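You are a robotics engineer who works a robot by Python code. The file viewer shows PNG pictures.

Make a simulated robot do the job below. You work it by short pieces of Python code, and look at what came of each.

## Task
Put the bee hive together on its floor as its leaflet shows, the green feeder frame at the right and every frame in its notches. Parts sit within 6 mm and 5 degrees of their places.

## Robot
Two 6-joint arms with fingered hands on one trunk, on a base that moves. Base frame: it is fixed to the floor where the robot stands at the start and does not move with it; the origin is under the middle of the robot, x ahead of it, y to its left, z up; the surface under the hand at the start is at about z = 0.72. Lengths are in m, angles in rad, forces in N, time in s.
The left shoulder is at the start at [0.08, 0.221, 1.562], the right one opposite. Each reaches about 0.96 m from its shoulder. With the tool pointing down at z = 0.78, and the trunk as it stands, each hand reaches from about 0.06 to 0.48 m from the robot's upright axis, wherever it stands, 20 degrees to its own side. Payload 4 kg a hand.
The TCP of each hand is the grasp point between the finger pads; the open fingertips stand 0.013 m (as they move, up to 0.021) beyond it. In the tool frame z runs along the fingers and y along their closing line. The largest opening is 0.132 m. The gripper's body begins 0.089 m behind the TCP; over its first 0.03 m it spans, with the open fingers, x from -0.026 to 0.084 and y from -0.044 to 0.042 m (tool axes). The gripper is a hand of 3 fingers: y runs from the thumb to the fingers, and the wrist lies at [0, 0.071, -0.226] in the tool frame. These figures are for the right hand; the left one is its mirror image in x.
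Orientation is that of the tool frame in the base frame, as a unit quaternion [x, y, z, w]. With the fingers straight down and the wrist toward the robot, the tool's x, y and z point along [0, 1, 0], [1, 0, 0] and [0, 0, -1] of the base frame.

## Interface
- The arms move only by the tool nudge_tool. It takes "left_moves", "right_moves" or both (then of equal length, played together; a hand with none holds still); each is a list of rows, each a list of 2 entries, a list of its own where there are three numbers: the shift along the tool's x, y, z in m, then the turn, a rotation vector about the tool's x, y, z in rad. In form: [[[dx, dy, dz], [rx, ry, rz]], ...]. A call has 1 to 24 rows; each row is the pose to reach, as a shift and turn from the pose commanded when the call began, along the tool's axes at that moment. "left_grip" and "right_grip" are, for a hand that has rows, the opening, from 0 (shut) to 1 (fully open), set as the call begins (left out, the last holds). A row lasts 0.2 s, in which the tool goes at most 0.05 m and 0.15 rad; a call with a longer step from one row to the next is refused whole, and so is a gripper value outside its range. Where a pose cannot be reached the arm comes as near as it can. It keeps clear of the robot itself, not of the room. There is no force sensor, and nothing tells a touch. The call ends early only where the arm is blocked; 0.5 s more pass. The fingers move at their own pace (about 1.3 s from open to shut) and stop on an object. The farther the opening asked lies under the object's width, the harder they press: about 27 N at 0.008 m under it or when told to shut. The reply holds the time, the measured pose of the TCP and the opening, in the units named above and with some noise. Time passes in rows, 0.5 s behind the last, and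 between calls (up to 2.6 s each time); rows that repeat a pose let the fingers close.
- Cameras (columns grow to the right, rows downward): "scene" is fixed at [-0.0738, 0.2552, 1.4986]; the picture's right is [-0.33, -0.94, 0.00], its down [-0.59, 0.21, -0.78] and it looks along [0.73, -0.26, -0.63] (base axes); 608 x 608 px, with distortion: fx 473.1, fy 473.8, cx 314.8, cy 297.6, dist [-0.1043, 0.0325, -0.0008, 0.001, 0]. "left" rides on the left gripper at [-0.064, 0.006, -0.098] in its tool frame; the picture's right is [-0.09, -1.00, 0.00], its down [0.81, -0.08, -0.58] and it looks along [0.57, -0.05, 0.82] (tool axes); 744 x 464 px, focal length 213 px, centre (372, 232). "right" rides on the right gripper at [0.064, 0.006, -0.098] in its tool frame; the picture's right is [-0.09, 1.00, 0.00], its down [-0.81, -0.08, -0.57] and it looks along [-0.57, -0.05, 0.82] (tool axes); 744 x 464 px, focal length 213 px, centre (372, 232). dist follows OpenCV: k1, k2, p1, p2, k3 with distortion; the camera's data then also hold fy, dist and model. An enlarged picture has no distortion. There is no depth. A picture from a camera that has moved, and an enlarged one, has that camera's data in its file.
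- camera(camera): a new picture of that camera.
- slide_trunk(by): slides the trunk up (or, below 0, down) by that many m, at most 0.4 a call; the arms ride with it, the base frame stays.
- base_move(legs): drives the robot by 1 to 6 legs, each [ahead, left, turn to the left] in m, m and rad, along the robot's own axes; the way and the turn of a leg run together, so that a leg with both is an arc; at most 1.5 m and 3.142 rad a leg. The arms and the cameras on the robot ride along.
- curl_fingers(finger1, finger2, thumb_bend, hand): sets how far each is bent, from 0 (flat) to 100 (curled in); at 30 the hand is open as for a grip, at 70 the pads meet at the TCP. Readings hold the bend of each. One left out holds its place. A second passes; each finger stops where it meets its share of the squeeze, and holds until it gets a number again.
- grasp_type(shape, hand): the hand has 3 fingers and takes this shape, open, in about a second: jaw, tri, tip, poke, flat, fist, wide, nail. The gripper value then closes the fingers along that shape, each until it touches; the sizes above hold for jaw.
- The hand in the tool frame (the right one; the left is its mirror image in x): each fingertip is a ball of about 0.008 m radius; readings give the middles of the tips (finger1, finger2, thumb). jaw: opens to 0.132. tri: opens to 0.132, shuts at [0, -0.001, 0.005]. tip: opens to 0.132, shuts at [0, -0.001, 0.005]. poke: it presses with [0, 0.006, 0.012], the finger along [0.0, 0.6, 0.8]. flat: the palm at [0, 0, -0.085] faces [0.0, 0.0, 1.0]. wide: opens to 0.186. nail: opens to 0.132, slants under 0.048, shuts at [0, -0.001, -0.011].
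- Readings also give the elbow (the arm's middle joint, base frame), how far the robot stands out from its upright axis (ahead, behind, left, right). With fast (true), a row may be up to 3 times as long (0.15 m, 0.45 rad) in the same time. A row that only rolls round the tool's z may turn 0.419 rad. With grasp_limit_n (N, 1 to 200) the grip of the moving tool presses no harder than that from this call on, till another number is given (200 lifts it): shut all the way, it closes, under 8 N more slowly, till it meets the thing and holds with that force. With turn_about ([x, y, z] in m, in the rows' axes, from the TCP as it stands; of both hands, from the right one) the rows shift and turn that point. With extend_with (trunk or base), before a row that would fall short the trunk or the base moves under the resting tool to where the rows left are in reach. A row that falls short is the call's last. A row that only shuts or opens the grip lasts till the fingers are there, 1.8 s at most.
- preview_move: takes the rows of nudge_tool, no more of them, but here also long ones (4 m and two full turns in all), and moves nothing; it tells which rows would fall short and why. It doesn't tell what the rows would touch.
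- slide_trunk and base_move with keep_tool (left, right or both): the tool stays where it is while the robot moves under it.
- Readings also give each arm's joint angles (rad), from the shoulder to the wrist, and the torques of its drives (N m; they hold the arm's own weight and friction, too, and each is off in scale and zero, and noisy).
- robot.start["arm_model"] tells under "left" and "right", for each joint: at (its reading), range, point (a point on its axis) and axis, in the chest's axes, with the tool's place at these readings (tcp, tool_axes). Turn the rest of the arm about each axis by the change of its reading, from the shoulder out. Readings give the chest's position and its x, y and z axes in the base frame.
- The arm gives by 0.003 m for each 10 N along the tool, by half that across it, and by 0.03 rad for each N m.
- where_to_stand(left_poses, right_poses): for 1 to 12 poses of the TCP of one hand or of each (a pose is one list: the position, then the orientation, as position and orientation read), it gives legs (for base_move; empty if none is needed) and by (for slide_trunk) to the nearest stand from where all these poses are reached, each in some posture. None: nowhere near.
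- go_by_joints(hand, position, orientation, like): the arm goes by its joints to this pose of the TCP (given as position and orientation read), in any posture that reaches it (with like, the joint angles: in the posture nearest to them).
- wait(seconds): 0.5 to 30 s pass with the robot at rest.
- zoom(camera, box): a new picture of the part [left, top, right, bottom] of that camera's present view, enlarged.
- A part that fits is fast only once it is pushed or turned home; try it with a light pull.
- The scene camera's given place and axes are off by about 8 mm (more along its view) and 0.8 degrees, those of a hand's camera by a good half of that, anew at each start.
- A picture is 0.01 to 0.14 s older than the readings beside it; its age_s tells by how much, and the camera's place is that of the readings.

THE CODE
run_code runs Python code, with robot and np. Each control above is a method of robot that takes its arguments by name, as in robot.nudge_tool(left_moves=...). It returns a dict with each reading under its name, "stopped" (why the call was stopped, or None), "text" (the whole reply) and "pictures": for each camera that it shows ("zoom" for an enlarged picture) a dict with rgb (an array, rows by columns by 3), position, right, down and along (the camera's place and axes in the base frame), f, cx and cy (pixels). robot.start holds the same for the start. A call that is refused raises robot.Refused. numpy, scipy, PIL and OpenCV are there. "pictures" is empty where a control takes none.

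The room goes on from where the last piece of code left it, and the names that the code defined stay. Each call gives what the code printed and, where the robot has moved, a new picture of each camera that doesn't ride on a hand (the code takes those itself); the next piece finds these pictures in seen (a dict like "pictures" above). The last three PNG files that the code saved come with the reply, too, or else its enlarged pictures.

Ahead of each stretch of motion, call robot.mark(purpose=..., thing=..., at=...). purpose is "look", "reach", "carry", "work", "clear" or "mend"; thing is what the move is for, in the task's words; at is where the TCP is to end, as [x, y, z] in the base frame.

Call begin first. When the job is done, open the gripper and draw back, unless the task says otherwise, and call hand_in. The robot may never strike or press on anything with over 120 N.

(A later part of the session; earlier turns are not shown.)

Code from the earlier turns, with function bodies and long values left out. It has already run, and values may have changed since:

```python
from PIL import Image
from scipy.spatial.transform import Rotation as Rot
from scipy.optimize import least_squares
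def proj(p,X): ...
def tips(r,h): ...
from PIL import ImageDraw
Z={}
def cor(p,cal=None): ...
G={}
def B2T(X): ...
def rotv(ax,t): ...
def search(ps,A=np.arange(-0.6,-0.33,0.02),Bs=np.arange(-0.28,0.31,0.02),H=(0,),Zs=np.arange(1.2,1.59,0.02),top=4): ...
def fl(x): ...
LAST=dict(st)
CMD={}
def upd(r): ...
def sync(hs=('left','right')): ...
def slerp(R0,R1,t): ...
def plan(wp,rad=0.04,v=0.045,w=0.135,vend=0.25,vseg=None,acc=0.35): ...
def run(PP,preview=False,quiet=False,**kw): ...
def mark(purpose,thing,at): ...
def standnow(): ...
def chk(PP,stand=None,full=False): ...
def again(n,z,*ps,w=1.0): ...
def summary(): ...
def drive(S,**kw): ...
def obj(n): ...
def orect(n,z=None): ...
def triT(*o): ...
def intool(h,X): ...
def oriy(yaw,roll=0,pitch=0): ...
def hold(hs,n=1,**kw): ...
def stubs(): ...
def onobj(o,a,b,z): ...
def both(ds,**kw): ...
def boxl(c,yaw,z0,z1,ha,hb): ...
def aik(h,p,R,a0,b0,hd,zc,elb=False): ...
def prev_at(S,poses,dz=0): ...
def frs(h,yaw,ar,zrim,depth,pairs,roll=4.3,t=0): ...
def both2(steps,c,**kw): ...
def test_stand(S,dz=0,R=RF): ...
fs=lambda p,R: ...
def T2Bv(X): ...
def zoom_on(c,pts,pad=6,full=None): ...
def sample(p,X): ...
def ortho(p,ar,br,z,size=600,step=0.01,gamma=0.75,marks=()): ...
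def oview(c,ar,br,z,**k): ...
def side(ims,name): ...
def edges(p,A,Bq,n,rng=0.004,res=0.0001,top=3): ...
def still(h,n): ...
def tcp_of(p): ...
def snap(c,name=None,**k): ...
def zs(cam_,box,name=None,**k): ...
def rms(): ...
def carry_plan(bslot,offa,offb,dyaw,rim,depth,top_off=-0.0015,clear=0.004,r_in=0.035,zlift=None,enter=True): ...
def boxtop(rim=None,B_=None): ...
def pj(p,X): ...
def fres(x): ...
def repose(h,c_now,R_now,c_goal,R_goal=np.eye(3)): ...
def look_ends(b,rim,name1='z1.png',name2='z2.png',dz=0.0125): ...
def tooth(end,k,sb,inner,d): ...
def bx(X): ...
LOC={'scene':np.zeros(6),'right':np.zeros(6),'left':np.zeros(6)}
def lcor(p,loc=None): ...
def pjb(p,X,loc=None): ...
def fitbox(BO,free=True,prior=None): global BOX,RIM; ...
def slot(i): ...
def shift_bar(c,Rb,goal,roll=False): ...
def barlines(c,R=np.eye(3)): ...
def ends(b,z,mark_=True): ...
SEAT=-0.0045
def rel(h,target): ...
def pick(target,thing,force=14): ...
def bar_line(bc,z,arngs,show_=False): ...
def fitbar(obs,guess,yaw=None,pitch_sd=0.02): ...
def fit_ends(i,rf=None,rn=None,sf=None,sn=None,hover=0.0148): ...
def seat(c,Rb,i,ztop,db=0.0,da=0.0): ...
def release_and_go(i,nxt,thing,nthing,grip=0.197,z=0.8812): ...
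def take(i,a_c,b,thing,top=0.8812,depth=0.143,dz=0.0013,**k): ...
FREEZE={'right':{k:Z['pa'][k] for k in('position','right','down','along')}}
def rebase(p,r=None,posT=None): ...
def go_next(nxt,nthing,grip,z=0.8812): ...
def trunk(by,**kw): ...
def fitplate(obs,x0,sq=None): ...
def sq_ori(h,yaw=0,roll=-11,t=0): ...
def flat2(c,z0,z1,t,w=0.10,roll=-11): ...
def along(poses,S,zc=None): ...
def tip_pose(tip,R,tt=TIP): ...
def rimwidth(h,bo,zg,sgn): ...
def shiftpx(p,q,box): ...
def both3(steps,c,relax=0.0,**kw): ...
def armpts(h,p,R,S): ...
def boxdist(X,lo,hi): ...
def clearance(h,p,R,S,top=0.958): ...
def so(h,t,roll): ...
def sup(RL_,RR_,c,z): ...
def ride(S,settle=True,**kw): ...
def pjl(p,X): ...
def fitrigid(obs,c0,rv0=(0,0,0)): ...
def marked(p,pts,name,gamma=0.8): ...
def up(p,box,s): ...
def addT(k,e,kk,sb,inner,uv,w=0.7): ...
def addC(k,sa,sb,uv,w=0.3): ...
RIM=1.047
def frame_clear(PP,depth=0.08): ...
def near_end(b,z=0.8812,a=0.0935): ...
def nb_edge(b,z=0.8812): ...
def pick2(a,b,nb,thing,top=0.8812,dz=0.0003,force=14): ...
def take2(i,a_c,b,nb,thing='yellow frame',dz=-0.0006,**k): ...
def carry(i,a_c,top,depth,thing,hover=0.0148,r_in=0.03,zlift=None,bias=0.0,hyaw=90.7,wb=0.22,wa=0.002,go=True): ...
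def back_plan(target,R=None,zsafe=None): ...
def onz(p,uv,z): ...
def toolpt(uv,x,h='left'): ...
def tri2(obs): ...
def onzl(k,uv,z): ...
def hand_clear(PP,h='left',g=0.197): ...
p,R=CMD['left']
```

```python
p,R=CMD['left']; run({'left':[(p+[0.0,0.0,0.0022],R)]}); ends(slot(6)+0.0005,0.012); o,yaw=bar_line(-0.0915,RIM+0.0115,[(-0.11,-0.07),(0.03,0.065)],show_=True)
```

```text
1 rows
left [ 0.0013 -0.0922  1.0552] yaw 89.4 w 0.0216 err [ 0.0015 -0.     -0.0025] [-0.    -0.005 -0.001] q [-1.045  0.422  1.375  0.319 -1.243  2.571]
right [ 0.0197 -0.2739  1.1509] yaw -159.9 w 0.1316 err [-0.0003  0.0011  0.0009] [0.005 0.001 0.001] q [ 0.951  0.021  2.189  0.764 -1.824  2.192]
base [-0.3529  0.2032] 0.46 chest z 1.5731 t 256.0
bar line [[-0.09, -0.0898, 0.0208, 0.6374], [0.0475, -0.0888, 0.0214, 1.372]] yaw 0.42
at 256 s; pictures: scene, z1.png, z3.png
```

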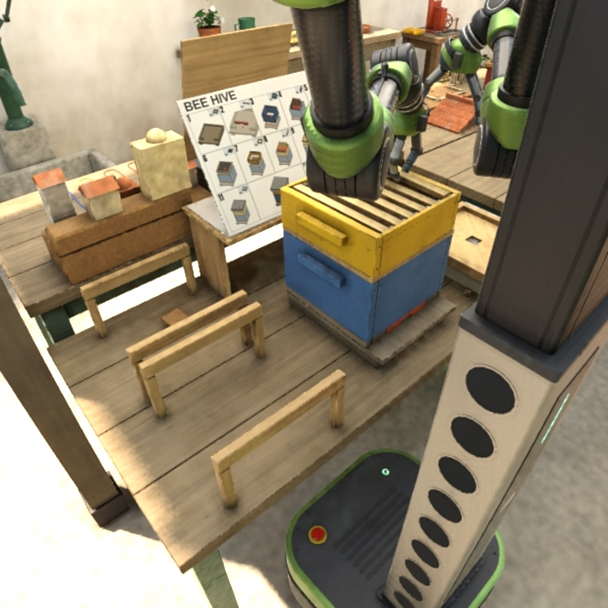

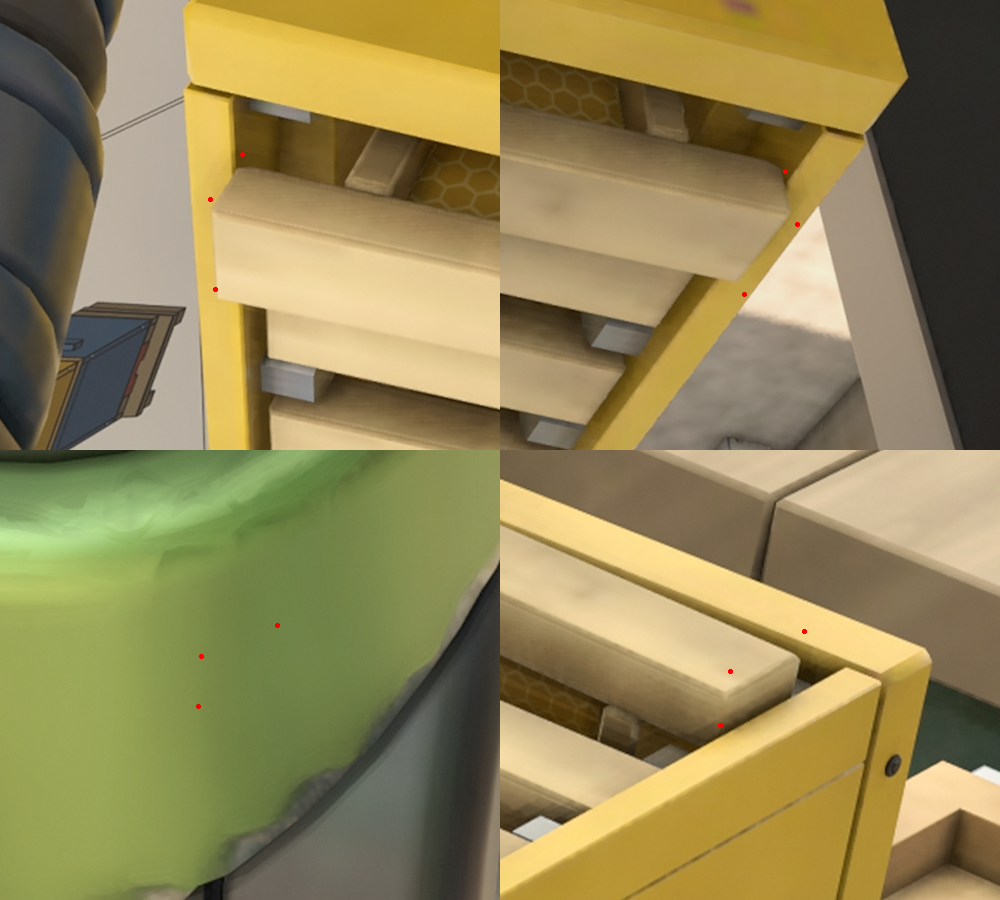

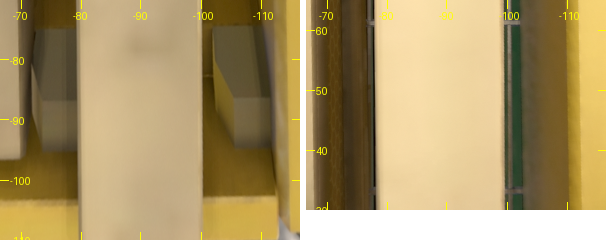

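```python
p,R=CMD['left']; run({'left':[(p+[0.0003,-0.0018,0.0],rotv([0,0,1],np.radians(0.45))@R)]}); ends(slot(6)+0.0005,0.011); o,yaw=bar_line(-0.0915,RIM+0.0095,[(-0.11,-0.07),(0.03,0.065)],show_=True)
```

```text
1 rows
left [ 0.0024 -0.0931  1.0552] yaw 89.9 w 0.0216 err [ 0.0023  0.0009 -0.0025] [ 0.003 -0.002 -0.001] q [-1.047  0.428  1.367  0.314 -1.241  2.581]
right [ 0.0193 -0.2733  1.1512] yaw -159.9 w 0.1316 err [-0.0007  0.0017  0.0012] [0.005 0.001 0.001] q [ 0.951  0.019  2.189  0.764 -1.824  2.194]
base [-0.3529  0.2031] 0.46 chest z 1.5732 t 256.4
bar line [[-0.09, -0.0912, 0.0213, 0.8838], [0.0475, -0.0891, 0.0217, 1.2308]] yaw 0.87
at 256 s; pictures: scene, z1.png, z3.png
```

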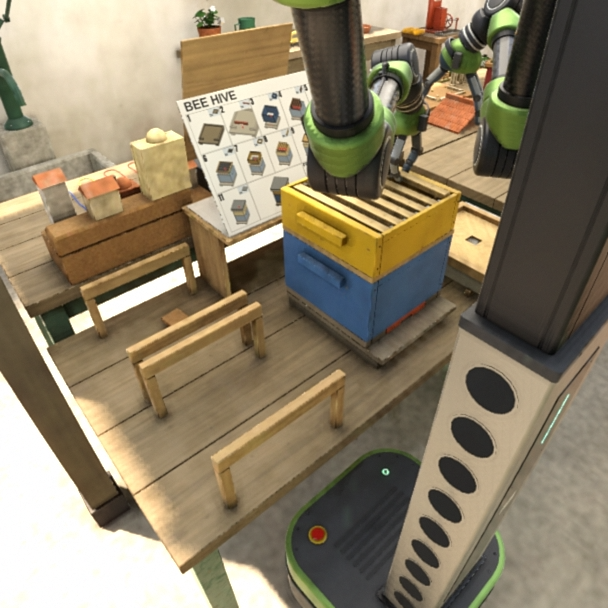

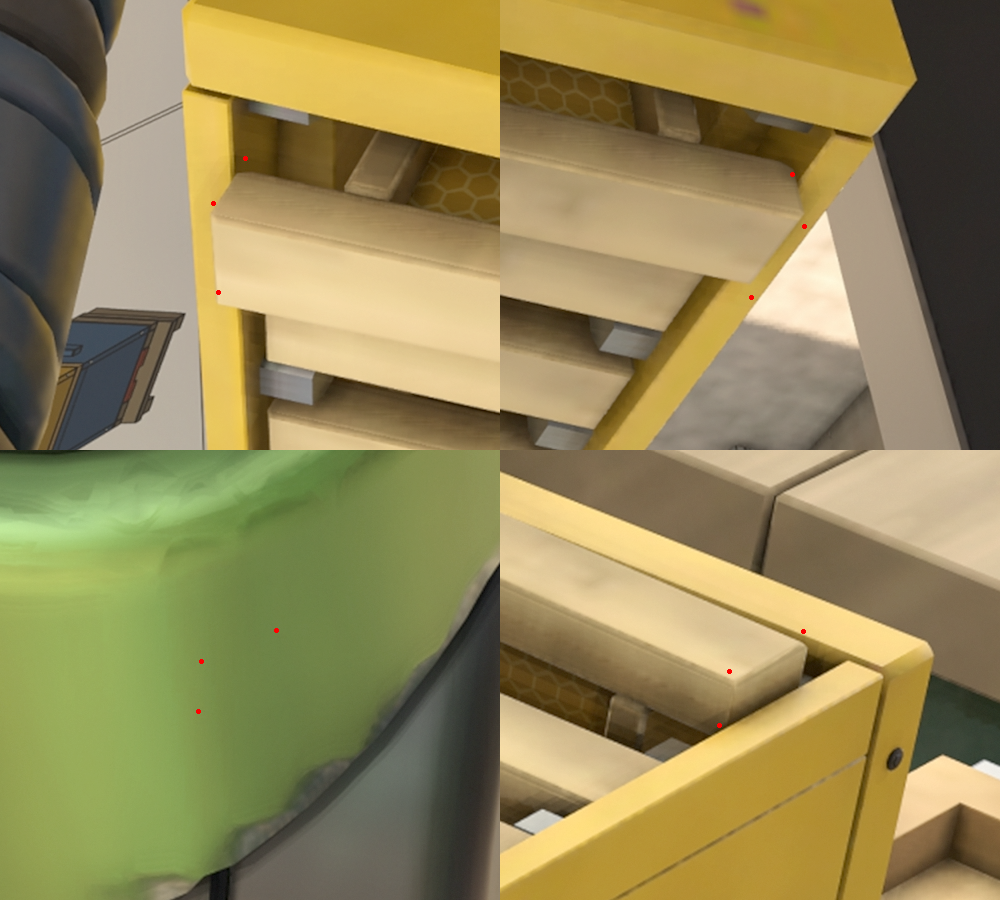

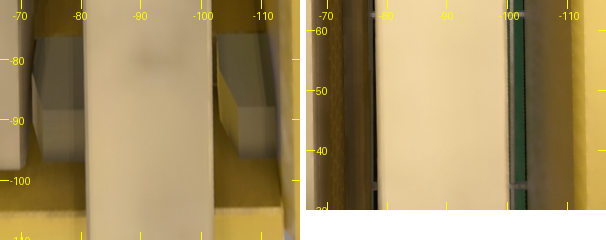

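```python
mark('clear','yellow frame',CMD['left'][0]+[0,0,0.04])
upd(robot.curl_fingers(finger1=60,finger2=60,hand='left')); print(LAST['left_bend'],B2T(tips(LAST,'left')).round(4).tolist())
ends(slot(6),SEAT); pl=snap('left','l.png')
```

```text
[60.0, 60.0, 65.0] [[0.0131, -0.0665, 1.0533], [-0.0109, -0.0687, 1.0511], [0.0018, -0.1072, 1.0525]]
at 258 s; pictures: scene, z1.png, l.png
```

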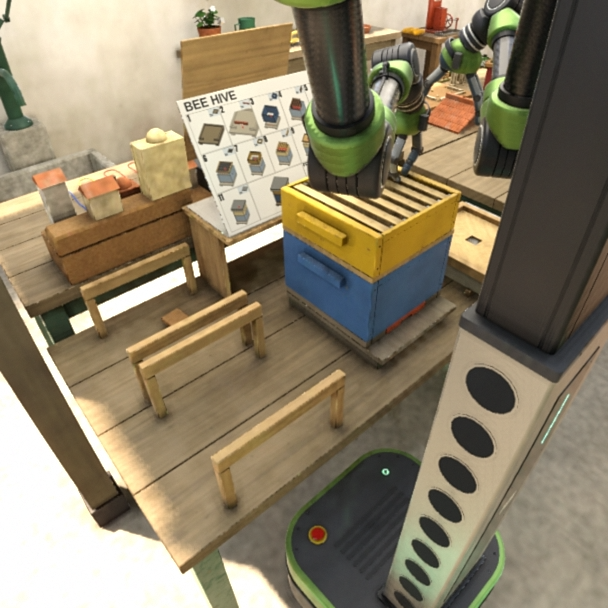

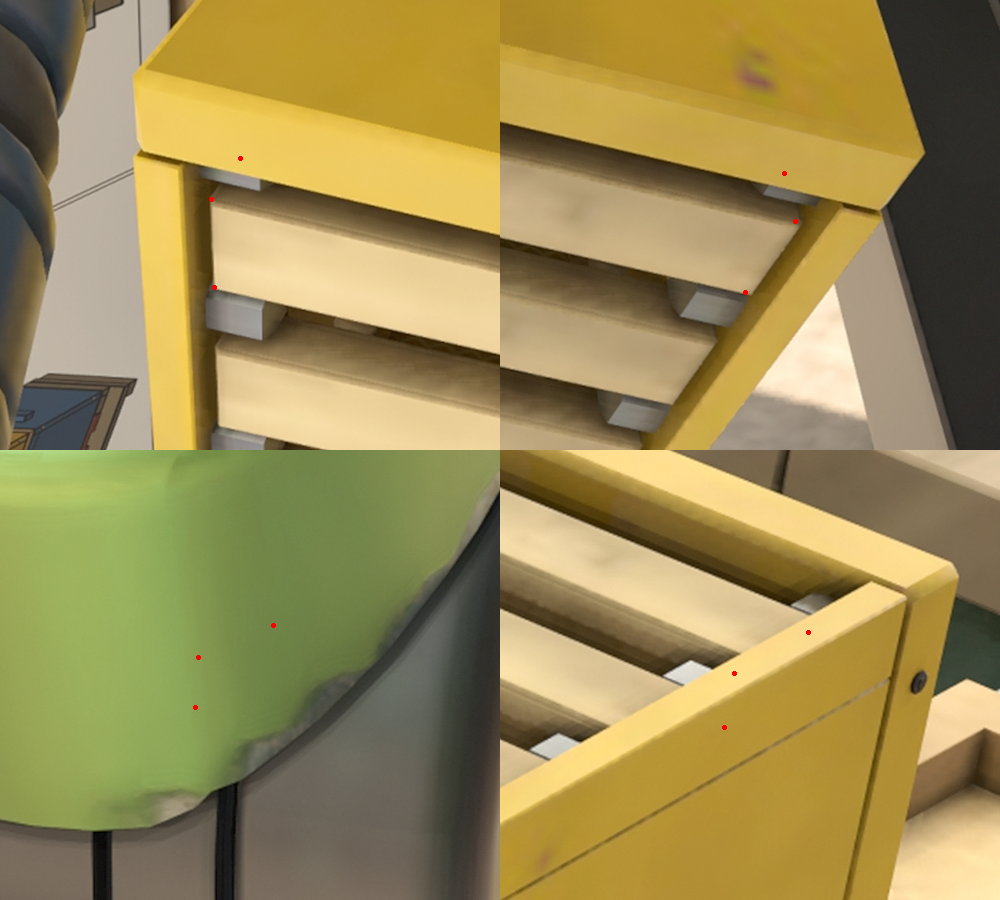

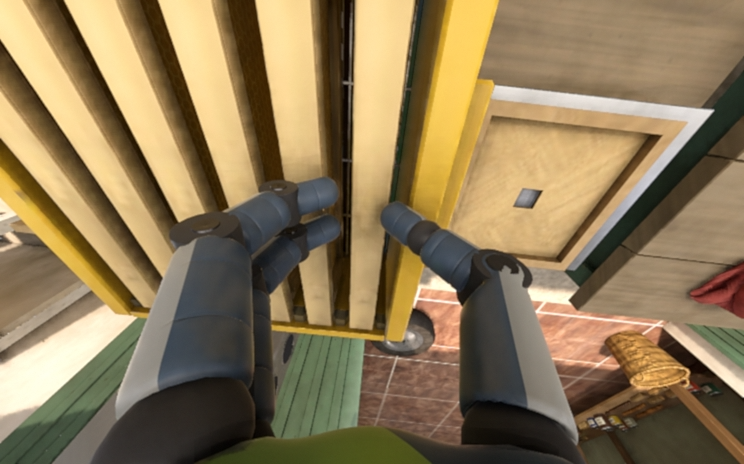

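```python
print({h:np.round(robot.start['arm_model'][h]['range'],2).tolist() for h in('left','right')})
Z['cL']=snap('left'); Z['cR']=snap('right')
HIVE={'hive':((-0.136,-0.134,0.7),(0.137,0.137,1.047)),'hy':((-0.064,-0.15,1.0),(0.066,0.153,1.022)),'hb':((-0.064,-0.151,0.895),(0.066,0.151,0.92))}
def armclear(h,p,R,S,obs=None,g=0.8):
    E,W=armpts(h,p,R,S); t=np.linspace(0,1,12)[:,None]; fa=E+t*(W-E)
    pts=np.r_[fa,[np.array(p)+R@x for x in ([0,0.045,-0.17],[0,0.015,-0.12],[0,0.064,-0.048],[0,-0.064,-0.048],[(-0.07 if h=='left' else 0.07),0.006,-0.1])]]
    rad=np.r_[0.085,0.07,[0.055]*8,0.06,0.065,0.04,0.045,0.012,0.012,0.02]
    d=np.min([boxdist(pts,*v)-rad for v in (obs or HIVE).values()],0); return round(float(d.min()),3),int(d.argmin())
def sqposes(c,yaw,hw,tl,tr,roll,g,out=0.0):
    "both hands' poses with the fingertips on the left and right sides of a plate centred at c"
    tt=np.array([0,0.008+0.066*g,0.005]); Rz=rotv([0,0,1],np.radians(yaw)); o=[]
    for h,sg,t in(('left',1,tl),('right',-1,tr)):
        R=sq_ori(h,yaw,roll,t); o.append((h,)+tip_pose(np.array(c)+Rz@[0,sg*(hw+0.008+out),0],R,tt))
    return o
cC=np.array([-0.0755,-0.356,0.808]); cH=np.array([0.0005,0.0015,1.0605])
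for tl,tr,roll,g in[(35,10,-6,0.8),(35,20,-6,0.8),(30,20,-4,0.8),(35,30,-6,0.8),(35,20,-4,0.6)]:
    A=sqposes(cC,-0.4,0.134,tl,tr,roll,g); B_=sqposes(cC+[0,0,0.27],-0.4,0.134,tl,tr,roll,g); C_=sqposes(cH+[0,0,0.018],0.7,0.134,tl,tr,roll,g); D_=sqposes(cH,0.7,0.134,tl,tr,roll,g)
    r=fl(search(A+B_+C_+D_,A=np.arange(-0.7,-0.35,0.02),Bs=np.arange(-0.34,0.1,0.02),H=(-10,0,10),Zs=np.arange(1.45,1.59,0.02),top=2)); s=r[0]; S=(s[1],s[2],np.radians(s[3]),s[4])
    print(tl,tr,roll,g,r,[armclear('left',x[0][1],x[0][2],S) for x in(A,sqposes(cC+[0,0,0.1],-0.4,0.134,tl,tr,roll,g),sqposes(cC,-0.4,0.134,tl,tr,roll,g,0.012))])
```

```text
{'left': [[-1.87, 1.87], [-1.15, 2.16], [0.0, 0.0], [0.03, 2.57], [-2.86, 2.86], [-2.01, 2.01], [-3.0, 3.0]], 'right': [[-1.87, 1.87], [-1.15, 2.16], [0.0, 0.0], [0.03, 2.57], [-2.86, 2.86], [-2.01, 2.01], [-3.0, 3.0]]}
35 10 -6 0.8 [(0.21, -0.62, -0.34, 10.0, 1.55), (0.21, -0.58, -0.32, 10.0, 1.57)] [(0.018, 11), (0.031, 11), (0.012, 11)]
35 20 -6 0.8 [(0.24, -0.62, -0.26, 0.0, 1.55), (0.24, -0.66, -0.28, 0.0, 1.53)] [(0.018, 11), (0.031, 11), (0.012, 11)]
30 20 -4 0.8 [(0.23, -0.66, -0.26, 0.0, 1.53), (0.22, -0.58, -0.24, 0.0, 1.57)] [(0.01, 11), (0.031, 11), (0.002, 11)]
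35 30 -6 0.8 [(0.26, -0.64, -0.24, 0.0, 1.53), (0.26, -0.66, -0.22, 0.0, 1.51)] [(0.018, 11), (0.031, 11), (0.012, 11)]
35 20 -4 0.6 [(0.25, -0.66, -0.28, 0.0, 1.53), (0.24, -0.66, -0.34, 10.0, 1.51)] [(0.015, 11), (0.028, 11), (0.01, 11)]
at 258 s; pictures: none, as the robot has not moved
```

```python
Z['cvs2']=zs('scene',[140,280,220,360],'z1.png',gamma=0.8)
full=snap('right'); print(full['position'])
Z['lf']=zs('right',[40,180,280,330],'z2.png',gamma=0.9)
Z['crR']=zs('right',[320,0,640,200]); 
im=Image.fromarray((255*(Z['crR']['rgb']/255)**0.8).astype(np.uint8)); d=ImageDraw.Draw(im)
o=obj('C'); print(o,{k:round(float(G[k]),4) for k in G if k[0] in 'CR'})
for sa in(-1,1):
    for sb in(-1,1):
        u,v=proj(lcor(Z['crR']),T2Bv(np.atleast_2d(onobj(o,sa*0.1348,sb*0.134,0.820))))[0]; d.ellipse([u-2,v-2,u+2,v+2],fill=(255,0,0))
im.save('z3.png')
for z in (0.73,0.735,0.74): print(z,[onzl('cv1',uv,z)[:2].tolist() for uv in((207,80),(511,63),(523,410),(252,421))])
```

```text
[ 0.8787 -0.4566  1.25  ]
[-0.0755 -0.3561 -0.007 ] {'Cx': 0.7915, 'Cy': -0.5158, 'Ct': 0.382, 'CW': 0.1341, 'CL': 0.1348, 'Cz1': 0.82, 'Cz0': 0.7945, 'Cr': 0.0183, 'Rx': 0.8048, 'Ry': -0.5502, 'Rt': 0.3799, 'RW': 0.1518, 'RL': 0.1511, 'Rz0': 0.743}
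0.73 [[0.2882, 0.4115], [0.2946, 0.361], [0.2441, 0.3546], [0.2374, 0.4058]]
0.735 [[0.288, 0.4102], [0.2944, 0.3606], [0.2448, 0.3543], [0.2382, 0.4046]]
0.74 [[0.2879, 0.4089], [0.2941, 0.3602], [0.2455, 0.3541], [0.239, 0.4034]]
at 258 s; pictures: z1.png, z2.png, z3.png
```

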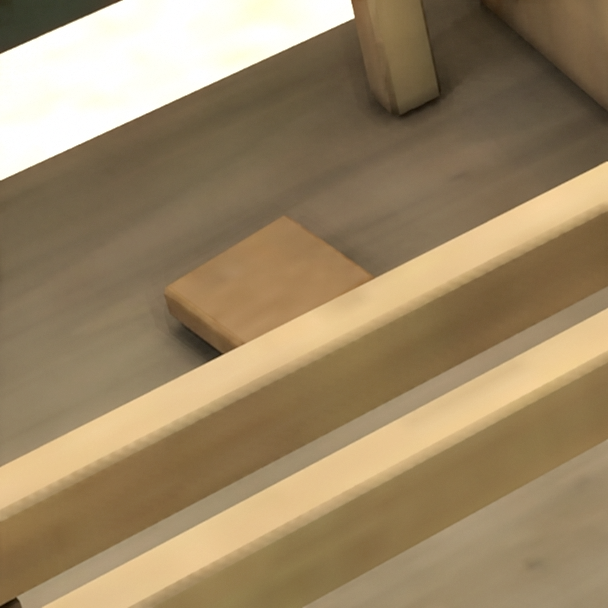

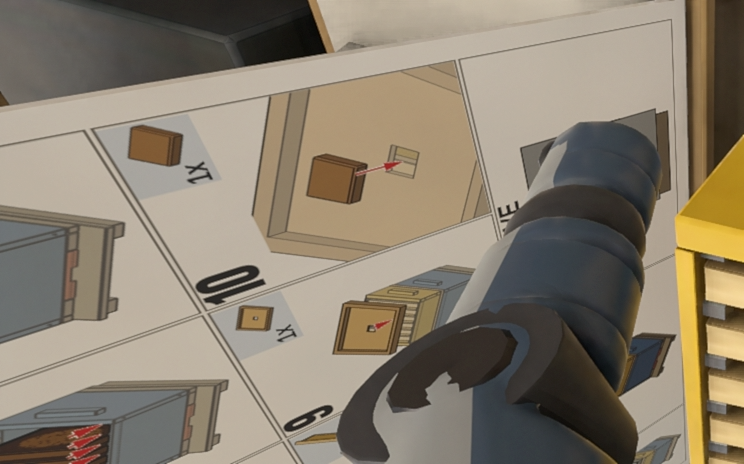

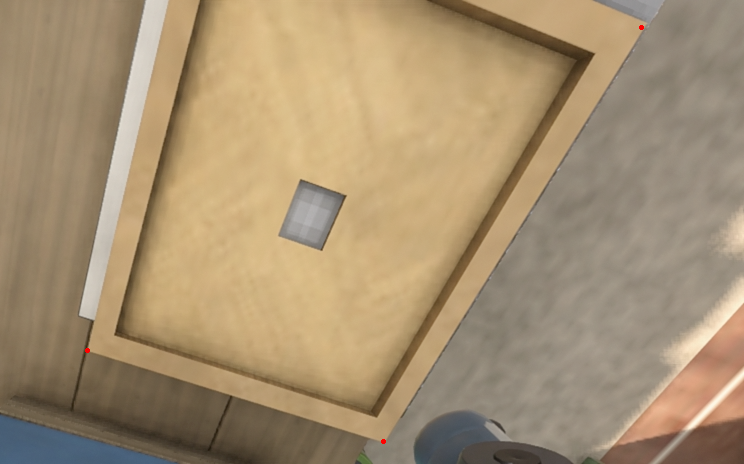

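```python
tl,tr,roll,g=35,22,-6,0.75
def allposes(c0,y0,c1,y1,hw,tl,tr,roll,g,zt):
    return [sqposes(c0,y0,hw,tl,tr,roll,g,0.014),sqposes(c0,y0,hw,tl,tr,roll,g),sqposes([c0[0],c0[1],(c0[2]+zt)/2],y0,hw,tl,tr,roll,g),sqposes([c0[0],c0[1],zt],y0,hw,tl,tr,roll,g),sqposes([(c0[0]+c1[0])/2,(c0[1]+c1[1])/2,zt],y0,hw,tl,tr,roll,g),sqposes([c1[0],c1[1],zt],y1,hw,tl,tr,roll,g),sqposes(c1,y1,hw,tl,tr,roll,g),sqposes(c1+np.array([0,0,0.05]),y1,hw,tl,tr,roll,g,0.02)]
AP=allposes(cC,-0.4,cH,0.7,0.134,tl,tr,roll,g,1.082)
for S in [(-0.60,-0.24,0,1.573),(-0.58,-0.22,0,1.573),(-0.56,-0.2,0,1.573),(-0.6,-0.2,0,1.573),(-0.56,-0.24,0,1.573)]:
    print(S,[[round(float(aik(h,p,R,*[np.array([v]) for v in S])[0][0]),2) for h,p,R in x] for x in AP],[armclear('left',x[0][1],x[0][2],S)[0] for x in AP[:5]])
S1=(-0.59,-0.23,0.0)
print(prev_at(S1,{h:[(x[i][1],x[i][2]) for x in AP] for i,h in enumerate(('left','right'))}))
```

```text
(-0.6, -0.24, 0, 1.573) [[0.21, 0.25], [0.19, 0.26], [0.43, 0.49], [0.43, 0.26], [0.46, 0.57], [0.27, 0.62], [0.31, 0.57], [0.2, 0.73]] [0.009, 0.016, 0.052, 0.091, 0.066]
(-0.58, -0.22, 0, 1.573) [[0.18, 0.29], [0.15, 0.3], [0.42, 0.44], [0.42, 0.21], [0.4, 0.54], [0.28, 0.69], [0.31, 0.68], [0.2, 0.69]] [0.009, 0.016, 0.052, 0.091, 0.066]
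(-0.56, -0.2, 0, 1.573) [[0.11, 0.32], [0.08, 0.33], [0.37, 0.4], [0.42, 0.15], [0.36, 0.48], [0.29, 0.63], [0.33, 0.62], [0.21, 0.64]] [0.009, 0.016, 0.052, 0.091, 0.066]
(-0.6, -0.2, 0, 1.573) [[0.15, 0.22], [0.12, 0.23], [0.41, 0.44], [0.45, 0.18], [0.46, 0.51], [0.33, 0.72], [0.37, 0.66], [0.26, 0.67]] [0.009, 0.016, 0.052, 0.091, 0.066]
(-0.56, -0.24, 0, 1.573) [[0.2, 0.35], [0.17, 0.36], [0.41, 0.36], [0.41, 0.24], [0.35, 0.49], [0.22, 0.65], [0.26, 0.64], [0.15, 0.66]] [0.009, 0.016, 0.052, 0.091, 0.066]
every row is in reach
at 258 s; pictures: scene
```

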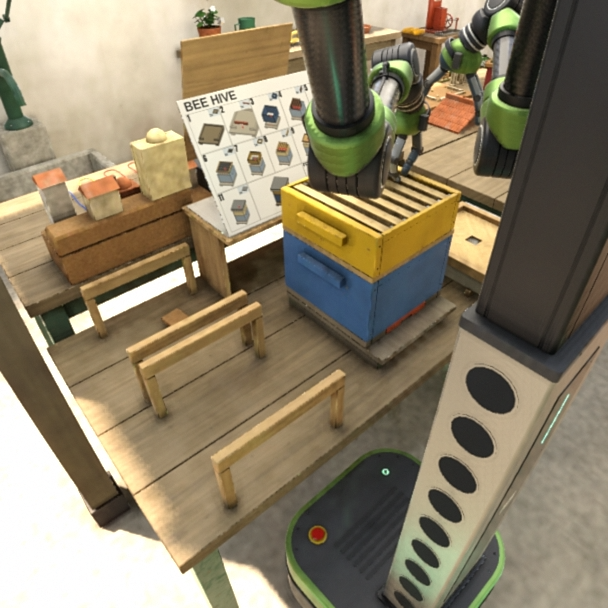

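```python
p,R=CMD['left']; mark('clear','yellow frame',p+[0,0,0.045])
run(plan({'left':[(p+[0,0.003,0.045],R)]},v=0.03),quiet=True)
ends(slot(6),SEAT); Z['ysup']=zs('right',[215,230,495,405],'z2.png',gamma=0.8)
FREEZE.clear(); LOC_Y={k:v.copy() for k,v in LOC.items()}; LOC['right']=np.zeros(6)
S1=(-0.595,-0.24,0.0)
mark('reach','crown board',(-0.0755,-0.275,0.81))
ride(S1,settle=False)
```

```text
left [-0.2447 -0.5326  1.1021] yaw 89.4 w 0.0261 err [ 0.0022 -0.0026 -0.0006] [ 0.003 -0.001  0.001] q [-1.045  0.447  1.473  0.305 -1.358  2.618]
right [-0.2281 -0.7128  1.1513] yaw -160.4 w 0.1316 err [0.0006 0.0015 0.0013] [0.004 0.002 0.001] q [ 0.951  0.019  2.19   0.764 -1.824  2.194]
base [-0.5988 -0.2326] 0.23 chest z 1.5715 t 262.5
at 263 s; pictures: scene, z1.png, z2.png
```

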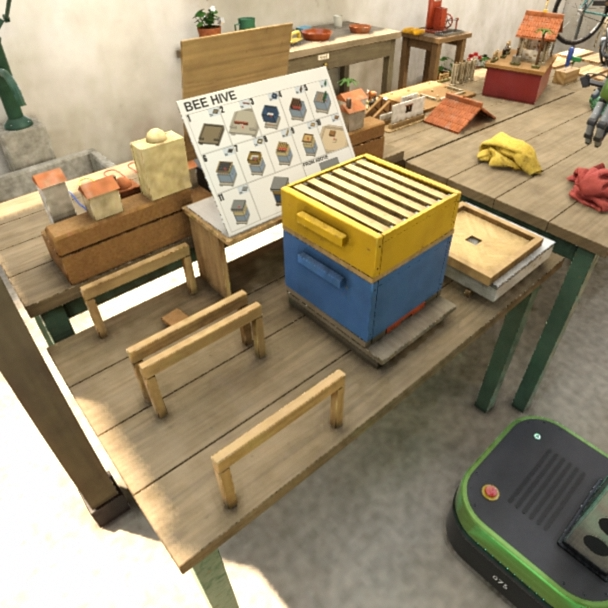

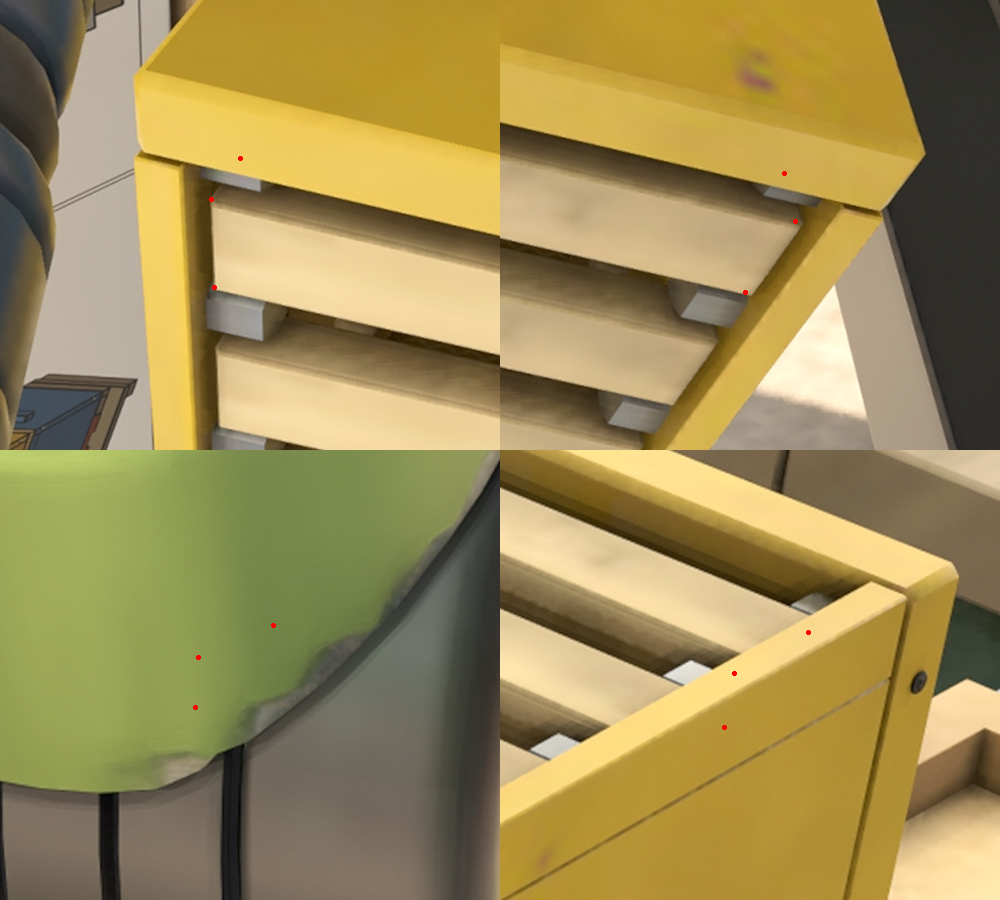

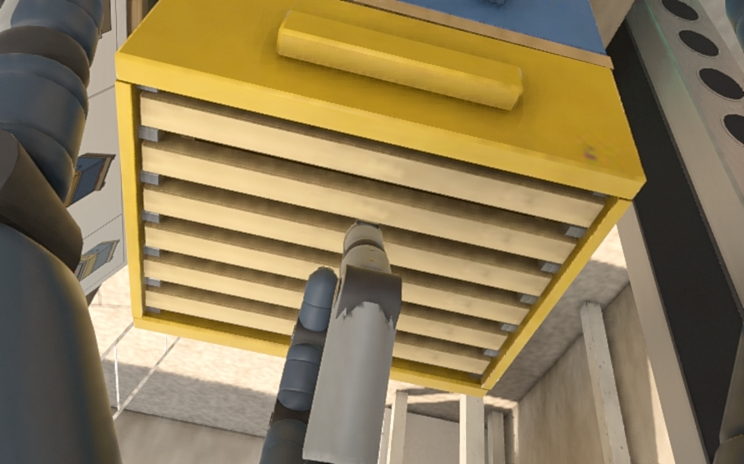

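```python
sync(); S4=np.r_[standnow(),LAST['chest position'][2]]
tl,tr,roll,g=37,22,-5,0.55
AP=allposes(cC,-0.4,cH,0.7,0.134,tl,tr,roll,g,1.082)
print([[round(float(aik(h,p,R,*[np.array([v]) for v in S4])[0][0]),2) for h,p,R in x] for x in AP],[armclear('left',x[0][1],x[0][2],S4) for x in AP[:5]])
HV=sqposes(cC+[0,0,0.032],-0.4,0.134,tl,tr,roll,g,0.010)
W={}
for h,p,R in HV:
    p0,R0=CMD[h]; mid=p+[-0.05,-0.03 if h=='left' else -0.05,0.11]
    W[h]=[(mid,slerp(R0,R,0.85)),(p,R)]
PP=plan(W,rad=0.06,v=0.046,vseg=[0.046,0.035],acc=0.3)
chk(PP); print([armclear('left',p,R,S4)[0] for p,R in PP['left']]); print([round(float(np.linalg.norm(a[0]-b[0])),2) for a,b in zip(PP['left'],PP['right'])]); run(PP,preview=True)
```

```text
[[0.2, 0.25], [0.17, 0.26], [0.43, 0.49], [0.43, 0.22], [0.44, 0.54], [0.3, 0.67], [0.33, 0.62], [0.22, 0.7]] [(0.012, 11), (0.017, 11), (0.044, 14), (0.082, 14), (0.064, 14)]
left min margin 0.24 at row 14 of 14; max pitch 1.34; min elbow z 1.19
right min margin 0.16 at row 1 of 14; max pitch 1.81; min elbow z 1.19
[0.264, 0.262, 0.265, 0.241, 0.206, 0.172, 0.139, 0.106, 0.078, 0.06, 0.044, 0.026, 0.017, 0.013]
[0.19, 0.19, 0.2, 0.2, 0.21, 0.22, 0.22, 0.23, 0.23, 0.23, 0.23, 0.22, 0.22, 0.22]
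14 rows; every row is in reach
left fingertips at the last pose, as now bent (base frame): [[0.75, -0.388, 0.847], [0.732, -0.395, 0.833], [0.753, -0.43, 0.845]]
right fingertips at the last pose, as now bent (base frame): [[0.87, -0.678, 0.842], [0.849, -0.686, 0.833], [0.8, -0.547, 0.85]]
at 263 s; pictures: scene
```

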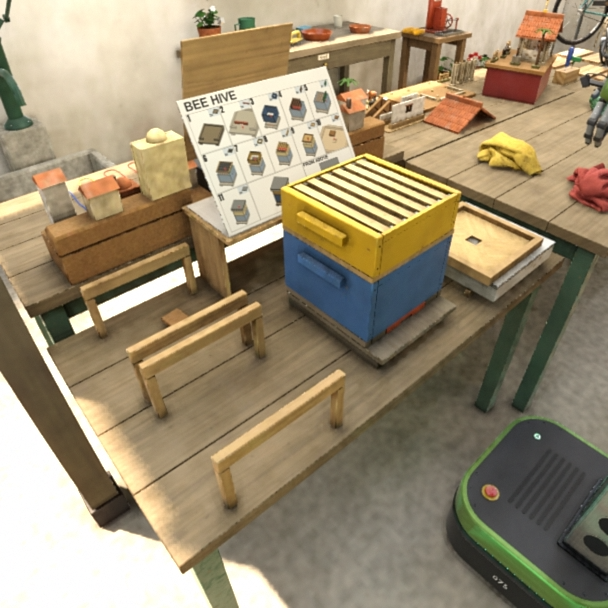

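```python
mark('reach','crown board',AP[1][0][1])
run(PP,left_grip=g,right_grip=g,grasp_limit_n=200)
print(B2T(tips(LAST,'left')).round(4).tolist(),B2T(tips(LAST,'right')).round(4).tolist())
Z['kL']=snap('left'); Z['kR']=snap('right')
def drawpts(p,P,name,gamma=0.8,lines=()):
    im=Image.fromarray((255*(p['rgb']/255)**gamma).astype(np.uint8)); d=ImageDraw.Draw(im)
    for X in P:
        q=lcor(p) if p['cam']=='scene' else cor(p)
        if (T2Bv(np.atleast_2d(X))[0]-q['position'])@q['along']<0.01: continue
        u,v=pjl(p,X)[0]; d.ellipse([u-1.5,v-1.5,u+1.5,v+1.5],fill=(255,0,0))
    im.save(name)
o=obj('C'); PC=[onobj(o,a,sb*w,0.820) for a in np.linspace(-1,1,9)*0.1348 for sb in(-1,1) for w in(0.134,)]+[onobj(o,sa*0.015,sb*0.015,0.801) for sa in(-1,1) for sb in(-1,1)]
drawpts(Z['kL'],PC,'l.png'); drawpts(Z['kR'],PC,'r.png')
```

```text
14 rows
left [-0.079  -0.2463  0.8457] yaw 86.7 w 0.0714 err [ 0.0011  0.0014 -0.0014] [-0.006 -0.001  0.002] q [-0.435  0.01   1.127  1.129 -0.548  0.894]
right [-0.0777 -0.463   0.849 ] yaw -88.6 w 0.0726 err [0.0019 0.0013 0.0008] [ 0.     0.002 -0.001] q [ 0.269  0.045  1.196  0.899 -1.283  0.86 ]
base [-0.5988 -0.2325] 0.23 chest z 1.5716 t 266.8
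[[-0.064, -0.2026, 0.8453], [-0.0834, -0.203, 0.8309], [-0.0795, -0.2909, 0.8461]] [[-0.0632, -0.506, 0.8456], [-0.0863, -0.507, 0.8361], [-0.0771, -0.4183, 0.8485]]
at 267 s; pictures: scene, l.png, r.png
```

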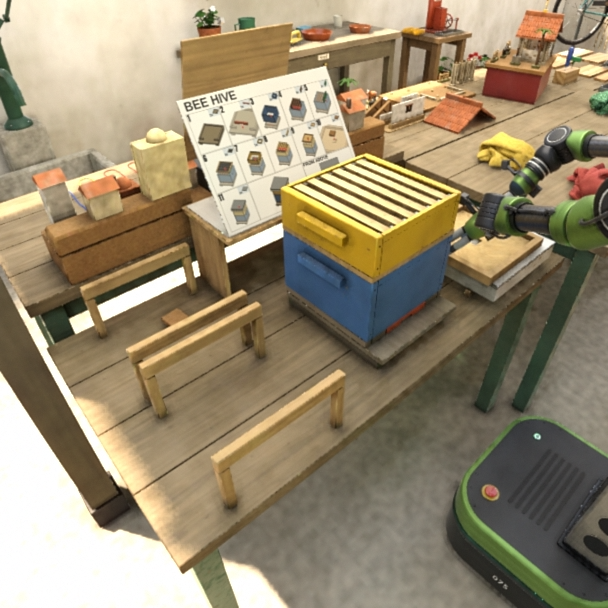

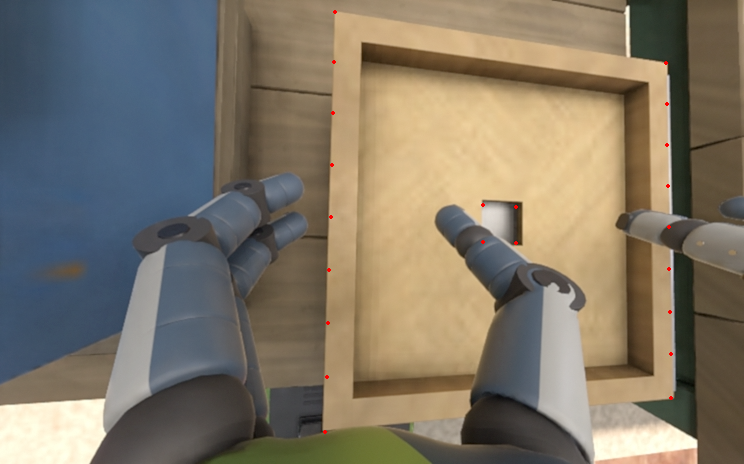

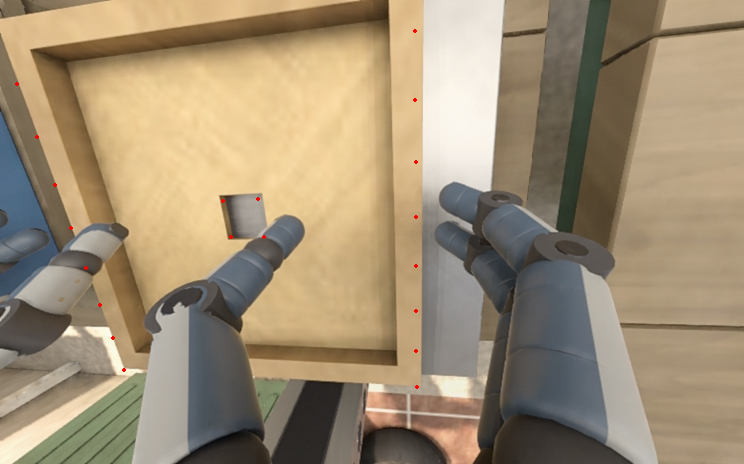

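```python
def fitedges(p,segs,x0,sd=(0.01,0.01,0.01,0.01,0.01,0.02)):
    "segs: (A,B,[uv...]) object-frame lines and pixels on them; returns centre, R"
    def res(x):
        R=Rot.from_rotvec(x[3:6]).as_matrix(); r=[]
        for A,B_,uvs in segs:
            a,b=pjl(p,np.array([x[:3]+R@np.array(A),x[:3]+R@np.array(B_)])); n=np.array([-(b-a)[1],(b-a)[0]]); n/=np.linalg.norm(n)
            r+=[(np.array(uv)-a)@n for uv in uvs]
        return np.r_[r,(x-np.array(x0))/np.array(sd)]
    s=least_squares(res,x0,x_scale=0.001,loss='soft_l1'); print('centre',s.x[:3].round(4),'rpy',np.degrees(s.x[3:]).round(2),'rms',np.sqrt((s.fun**2).mean()).round(2)); return s.x
def sq_segs(ha,hb,z=0): return dict(L=((-ha,hb,z),(ha,hb,z)),R=((-ha,-hb,z),(ha,-hb,z)),F=((ha,-hb,z),(ha,hb,z)),N=((-ha,-hb,z),(-ha,hb,z)))
O_=sq_segs(0.1348,0.134); I_=sq_segs(0.1165,0.1157); x0=[-0.0755,-0.356,0.82,0,0,-0.007]
xl=fitedges('kL',[O_['L']+([(337,12),(323,432)],),O_['F']+([(337,12),(668,63)],),O_['R']+([(668,63),(675,399)],),O_['N']+([(675,399),(323,432)],),I_['L']+([(361,41),(354,382)],),I_['F']+([(361,41),(648,81)],),I_['R']+([(648,81),(653,366)],),I_['N']+([(653,366),(354,382)],)],x0)
xr=fitedges('kR',[O_['L']+([(0,19),(125,371)],),O_['R']+([(424,1),(421,386)],),O_['N']+([(421,386),(125,371)],),O_['F']+([(0,19),(120,0)],),I_['L']+([(31,49),(135,353)],),I_['F']+([(31,49),(345,0)],),I_['R']+([(388,1),(397,364)],),I_['N']+([(397,364),(135,353)],)],x0)
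for h,x,sb in(('left',xl,1),('right',xr,-1)):
    R=Rot.from_rotvec(x[3:]).as_matrix(); print(h,'edge middle top',(x[:3]+R@[0,sb*0.134,0]).round(4))
Z['kS']=zs('scene',[430,160,580,310],'z1.png',gamma=0.8)
```

```text
centre [-0.0735 -0.3556  0.8201] rpy [-0.41  0.45 -0.76] rms 3.76
centre [-0.0727 -0.3603  0.8205] rpy [ 0.2   0.55 -0.45] rms 0.95
left edge middle top [-0.0718 -0.2216  0.8191]
right edge middle top [-0.0737 -0.4943  0.82  ]
at 267 s; pictures: z1.png
```

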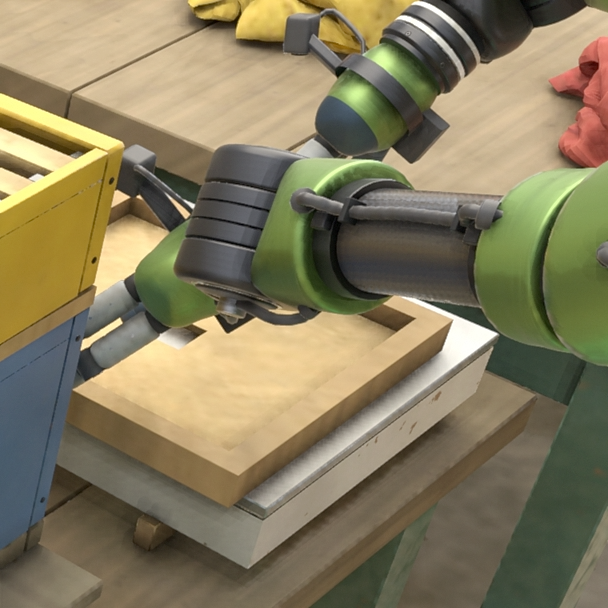

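```python
def pair(h): return B2T(tips(LAST,h))[:2].mean(0)
def squeeze_plan(TL,TR,inter,dn=0.0015):
    "TL, TR: where each finger pair's middle first touches"
    W={}
    for h,T,sg in(('left',np.array(TL),1),('right',np.array(TR),-1)):
        p,R=CMD[h]; d=T-pair(h)
        gap=min(-sg*d[1],0.006)
        W[h]=[(p+d+[0,sg*gap,0],R),(p+d+[0,-sg*inter,0],R)]
    return plan(W,rad=0.003,v=0.014,vseg=[0.014,0.005])
tq0={h:np.array(LAST[h+'_torques']) if h+'_torques' in LAST else None for h in('left','right')}; print([k for k in LAST if 'torq' in k])
PP=squeeze_plan((-0.073,-0.2151,0.8083),(-0.0737,-0.5023,0.8090),0.009); chk(PP)
mark('reach','crown board',PP['left'][-1][0]); run(PP)
print(B2T(tips(LAST,'left')).round(4).tolist(),B2T(tips(LAST,'right')).round(4).tolist(),LAST['left_fingertips'],LAST['right_fingertips'])
side([Image.fromarray(zs('left',[210,130,410,290])['rgb']).resize((558,348)),Image.fromarray(zs('right',[340,130,540,290])['rgb']).resize((558,348))],'z1.png')
```

```text
['left_joint torques', 'right_joint torques']
left min margin 0.15 at row 7 of 7; max pitch 0.53; min elbow z 1.20
right min margin 0.25 at row 4 of 7; max pitch 1.27; min elbow z 1.20
7 rows
left [-0.0794 -0.2644  0.8154] yaw 87.1 w 0.0777 err [-0.      0.0046 -0.0019] [0.001 0.002 0.008] q [-0.49   0.098  0.922  1.321 -0.452  0.703]
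right [-0.079  -0.4516  0.8168] yaw -88.7 w 0.0768 err [-0.0004 -0.0005  0.0005] [-0.003  0.003 -0.004] q [ 0.237  0.089  1.037  0.934 -1.185  0.782]
base [-0.5988 -0.2325] 0.23 chest z 1.5713 t 268.9
[[-0.0642, -0.2152, 0.8152], [-0.0833, -0.2154, 0.8005], [-0.0797, -0.309, 0.8155]] [[-0.0643, -0.5005, 0.8129], [-0.0876, -0.4997, 0.8044], [-0.0783, -0.407, 0.8162]] [[-0.012, 0.0498, 0.005], [0.012, 0.0496, 0.0053], [0.0002, -0.0445, 0.0036]] [[0.0126, 0.0493, 0.0051], [-0.0122, 0.0487, 0.0044], [0.0, -0.0444, 0.0044]]
at 269 s; pictures: scene, z1.png
```

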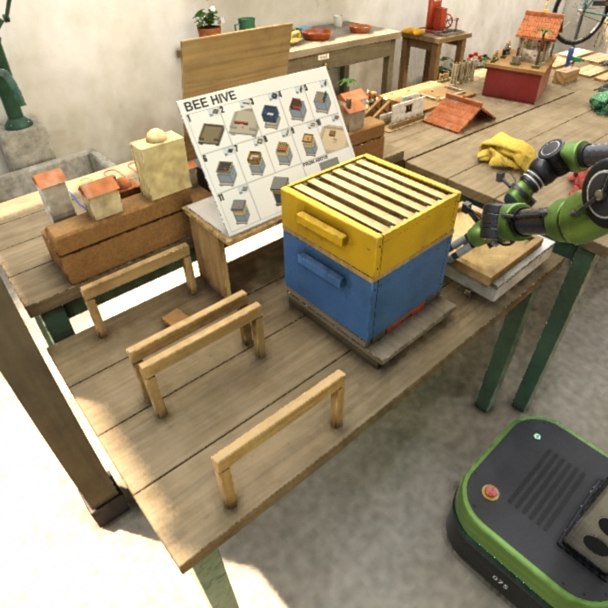

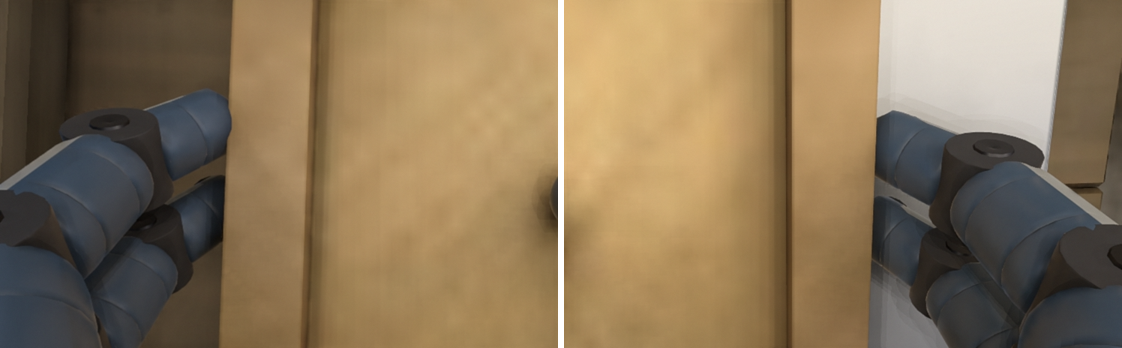

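```python
mark('carry','crown board',AP[6][0][1])
Z['k0L']=snap('left'); Z['k0R']=snap('right')
run(both([[0,0,0.03]],v=0.015))
print(B2T(tips(LAST,'left')).round(4).tolist(),B2T(tips(LAST,'right')).round(4).tolist(),LAST['left_fingertips'],LAST['right_fingertips'])
Z['k1L']=snap('left'); Z['k1R']=snap('right')
Image.fromarray(np.concatenate([np.concatenate([Z['k0'+s]['rgb'],Z['k1'+s]['rgb']],1) for s in 'LR'],0)).save('z1.png')
```

```text
4 rows
left [-0.0786 -0.2633  0.8429] yaw 87.0 w 0.0743 err [ 0.0007  0.0057 -0.0044] [-0.001  0.003  0.007] q [-0.485  0.035  1.098  1.115 -0.499  0.934]
right [-0.0766 -0.4545  0.8458] yaw -88.9 w 0.0744 err [ 0.002  -0.0034 -0.0005] [-0.005  0.002 -0.006] q [ 0.241  0.04   1.194  0.901 -1.251  0.874]
base [-0.5988 -0.2325] 0.23 chest z 1.5718 t 270.4
[[-0.0634, -0.2178, 0.8425], [-0.0834, -0.218, 0.8284], [-0.0789, -0.3079, 0.8431]] [[-0.0632, -0.5013, 0.8412], [-0.0848, -0.501, 0.8338], [-0.0758, -0.4099, 0.8451]] [[-0.0119, 0.0461, 0.0054], [0.0125, 0.0459, 0.0047], [0.0002, -0.0445, 0.0036]] [[0.0112, 0.0472, 0.0056], [-0.0116, 0.0471, 0.0044], [0.0, -0.0444, 0.0044]]
at 270 s; pictures: scene, z1.png
```

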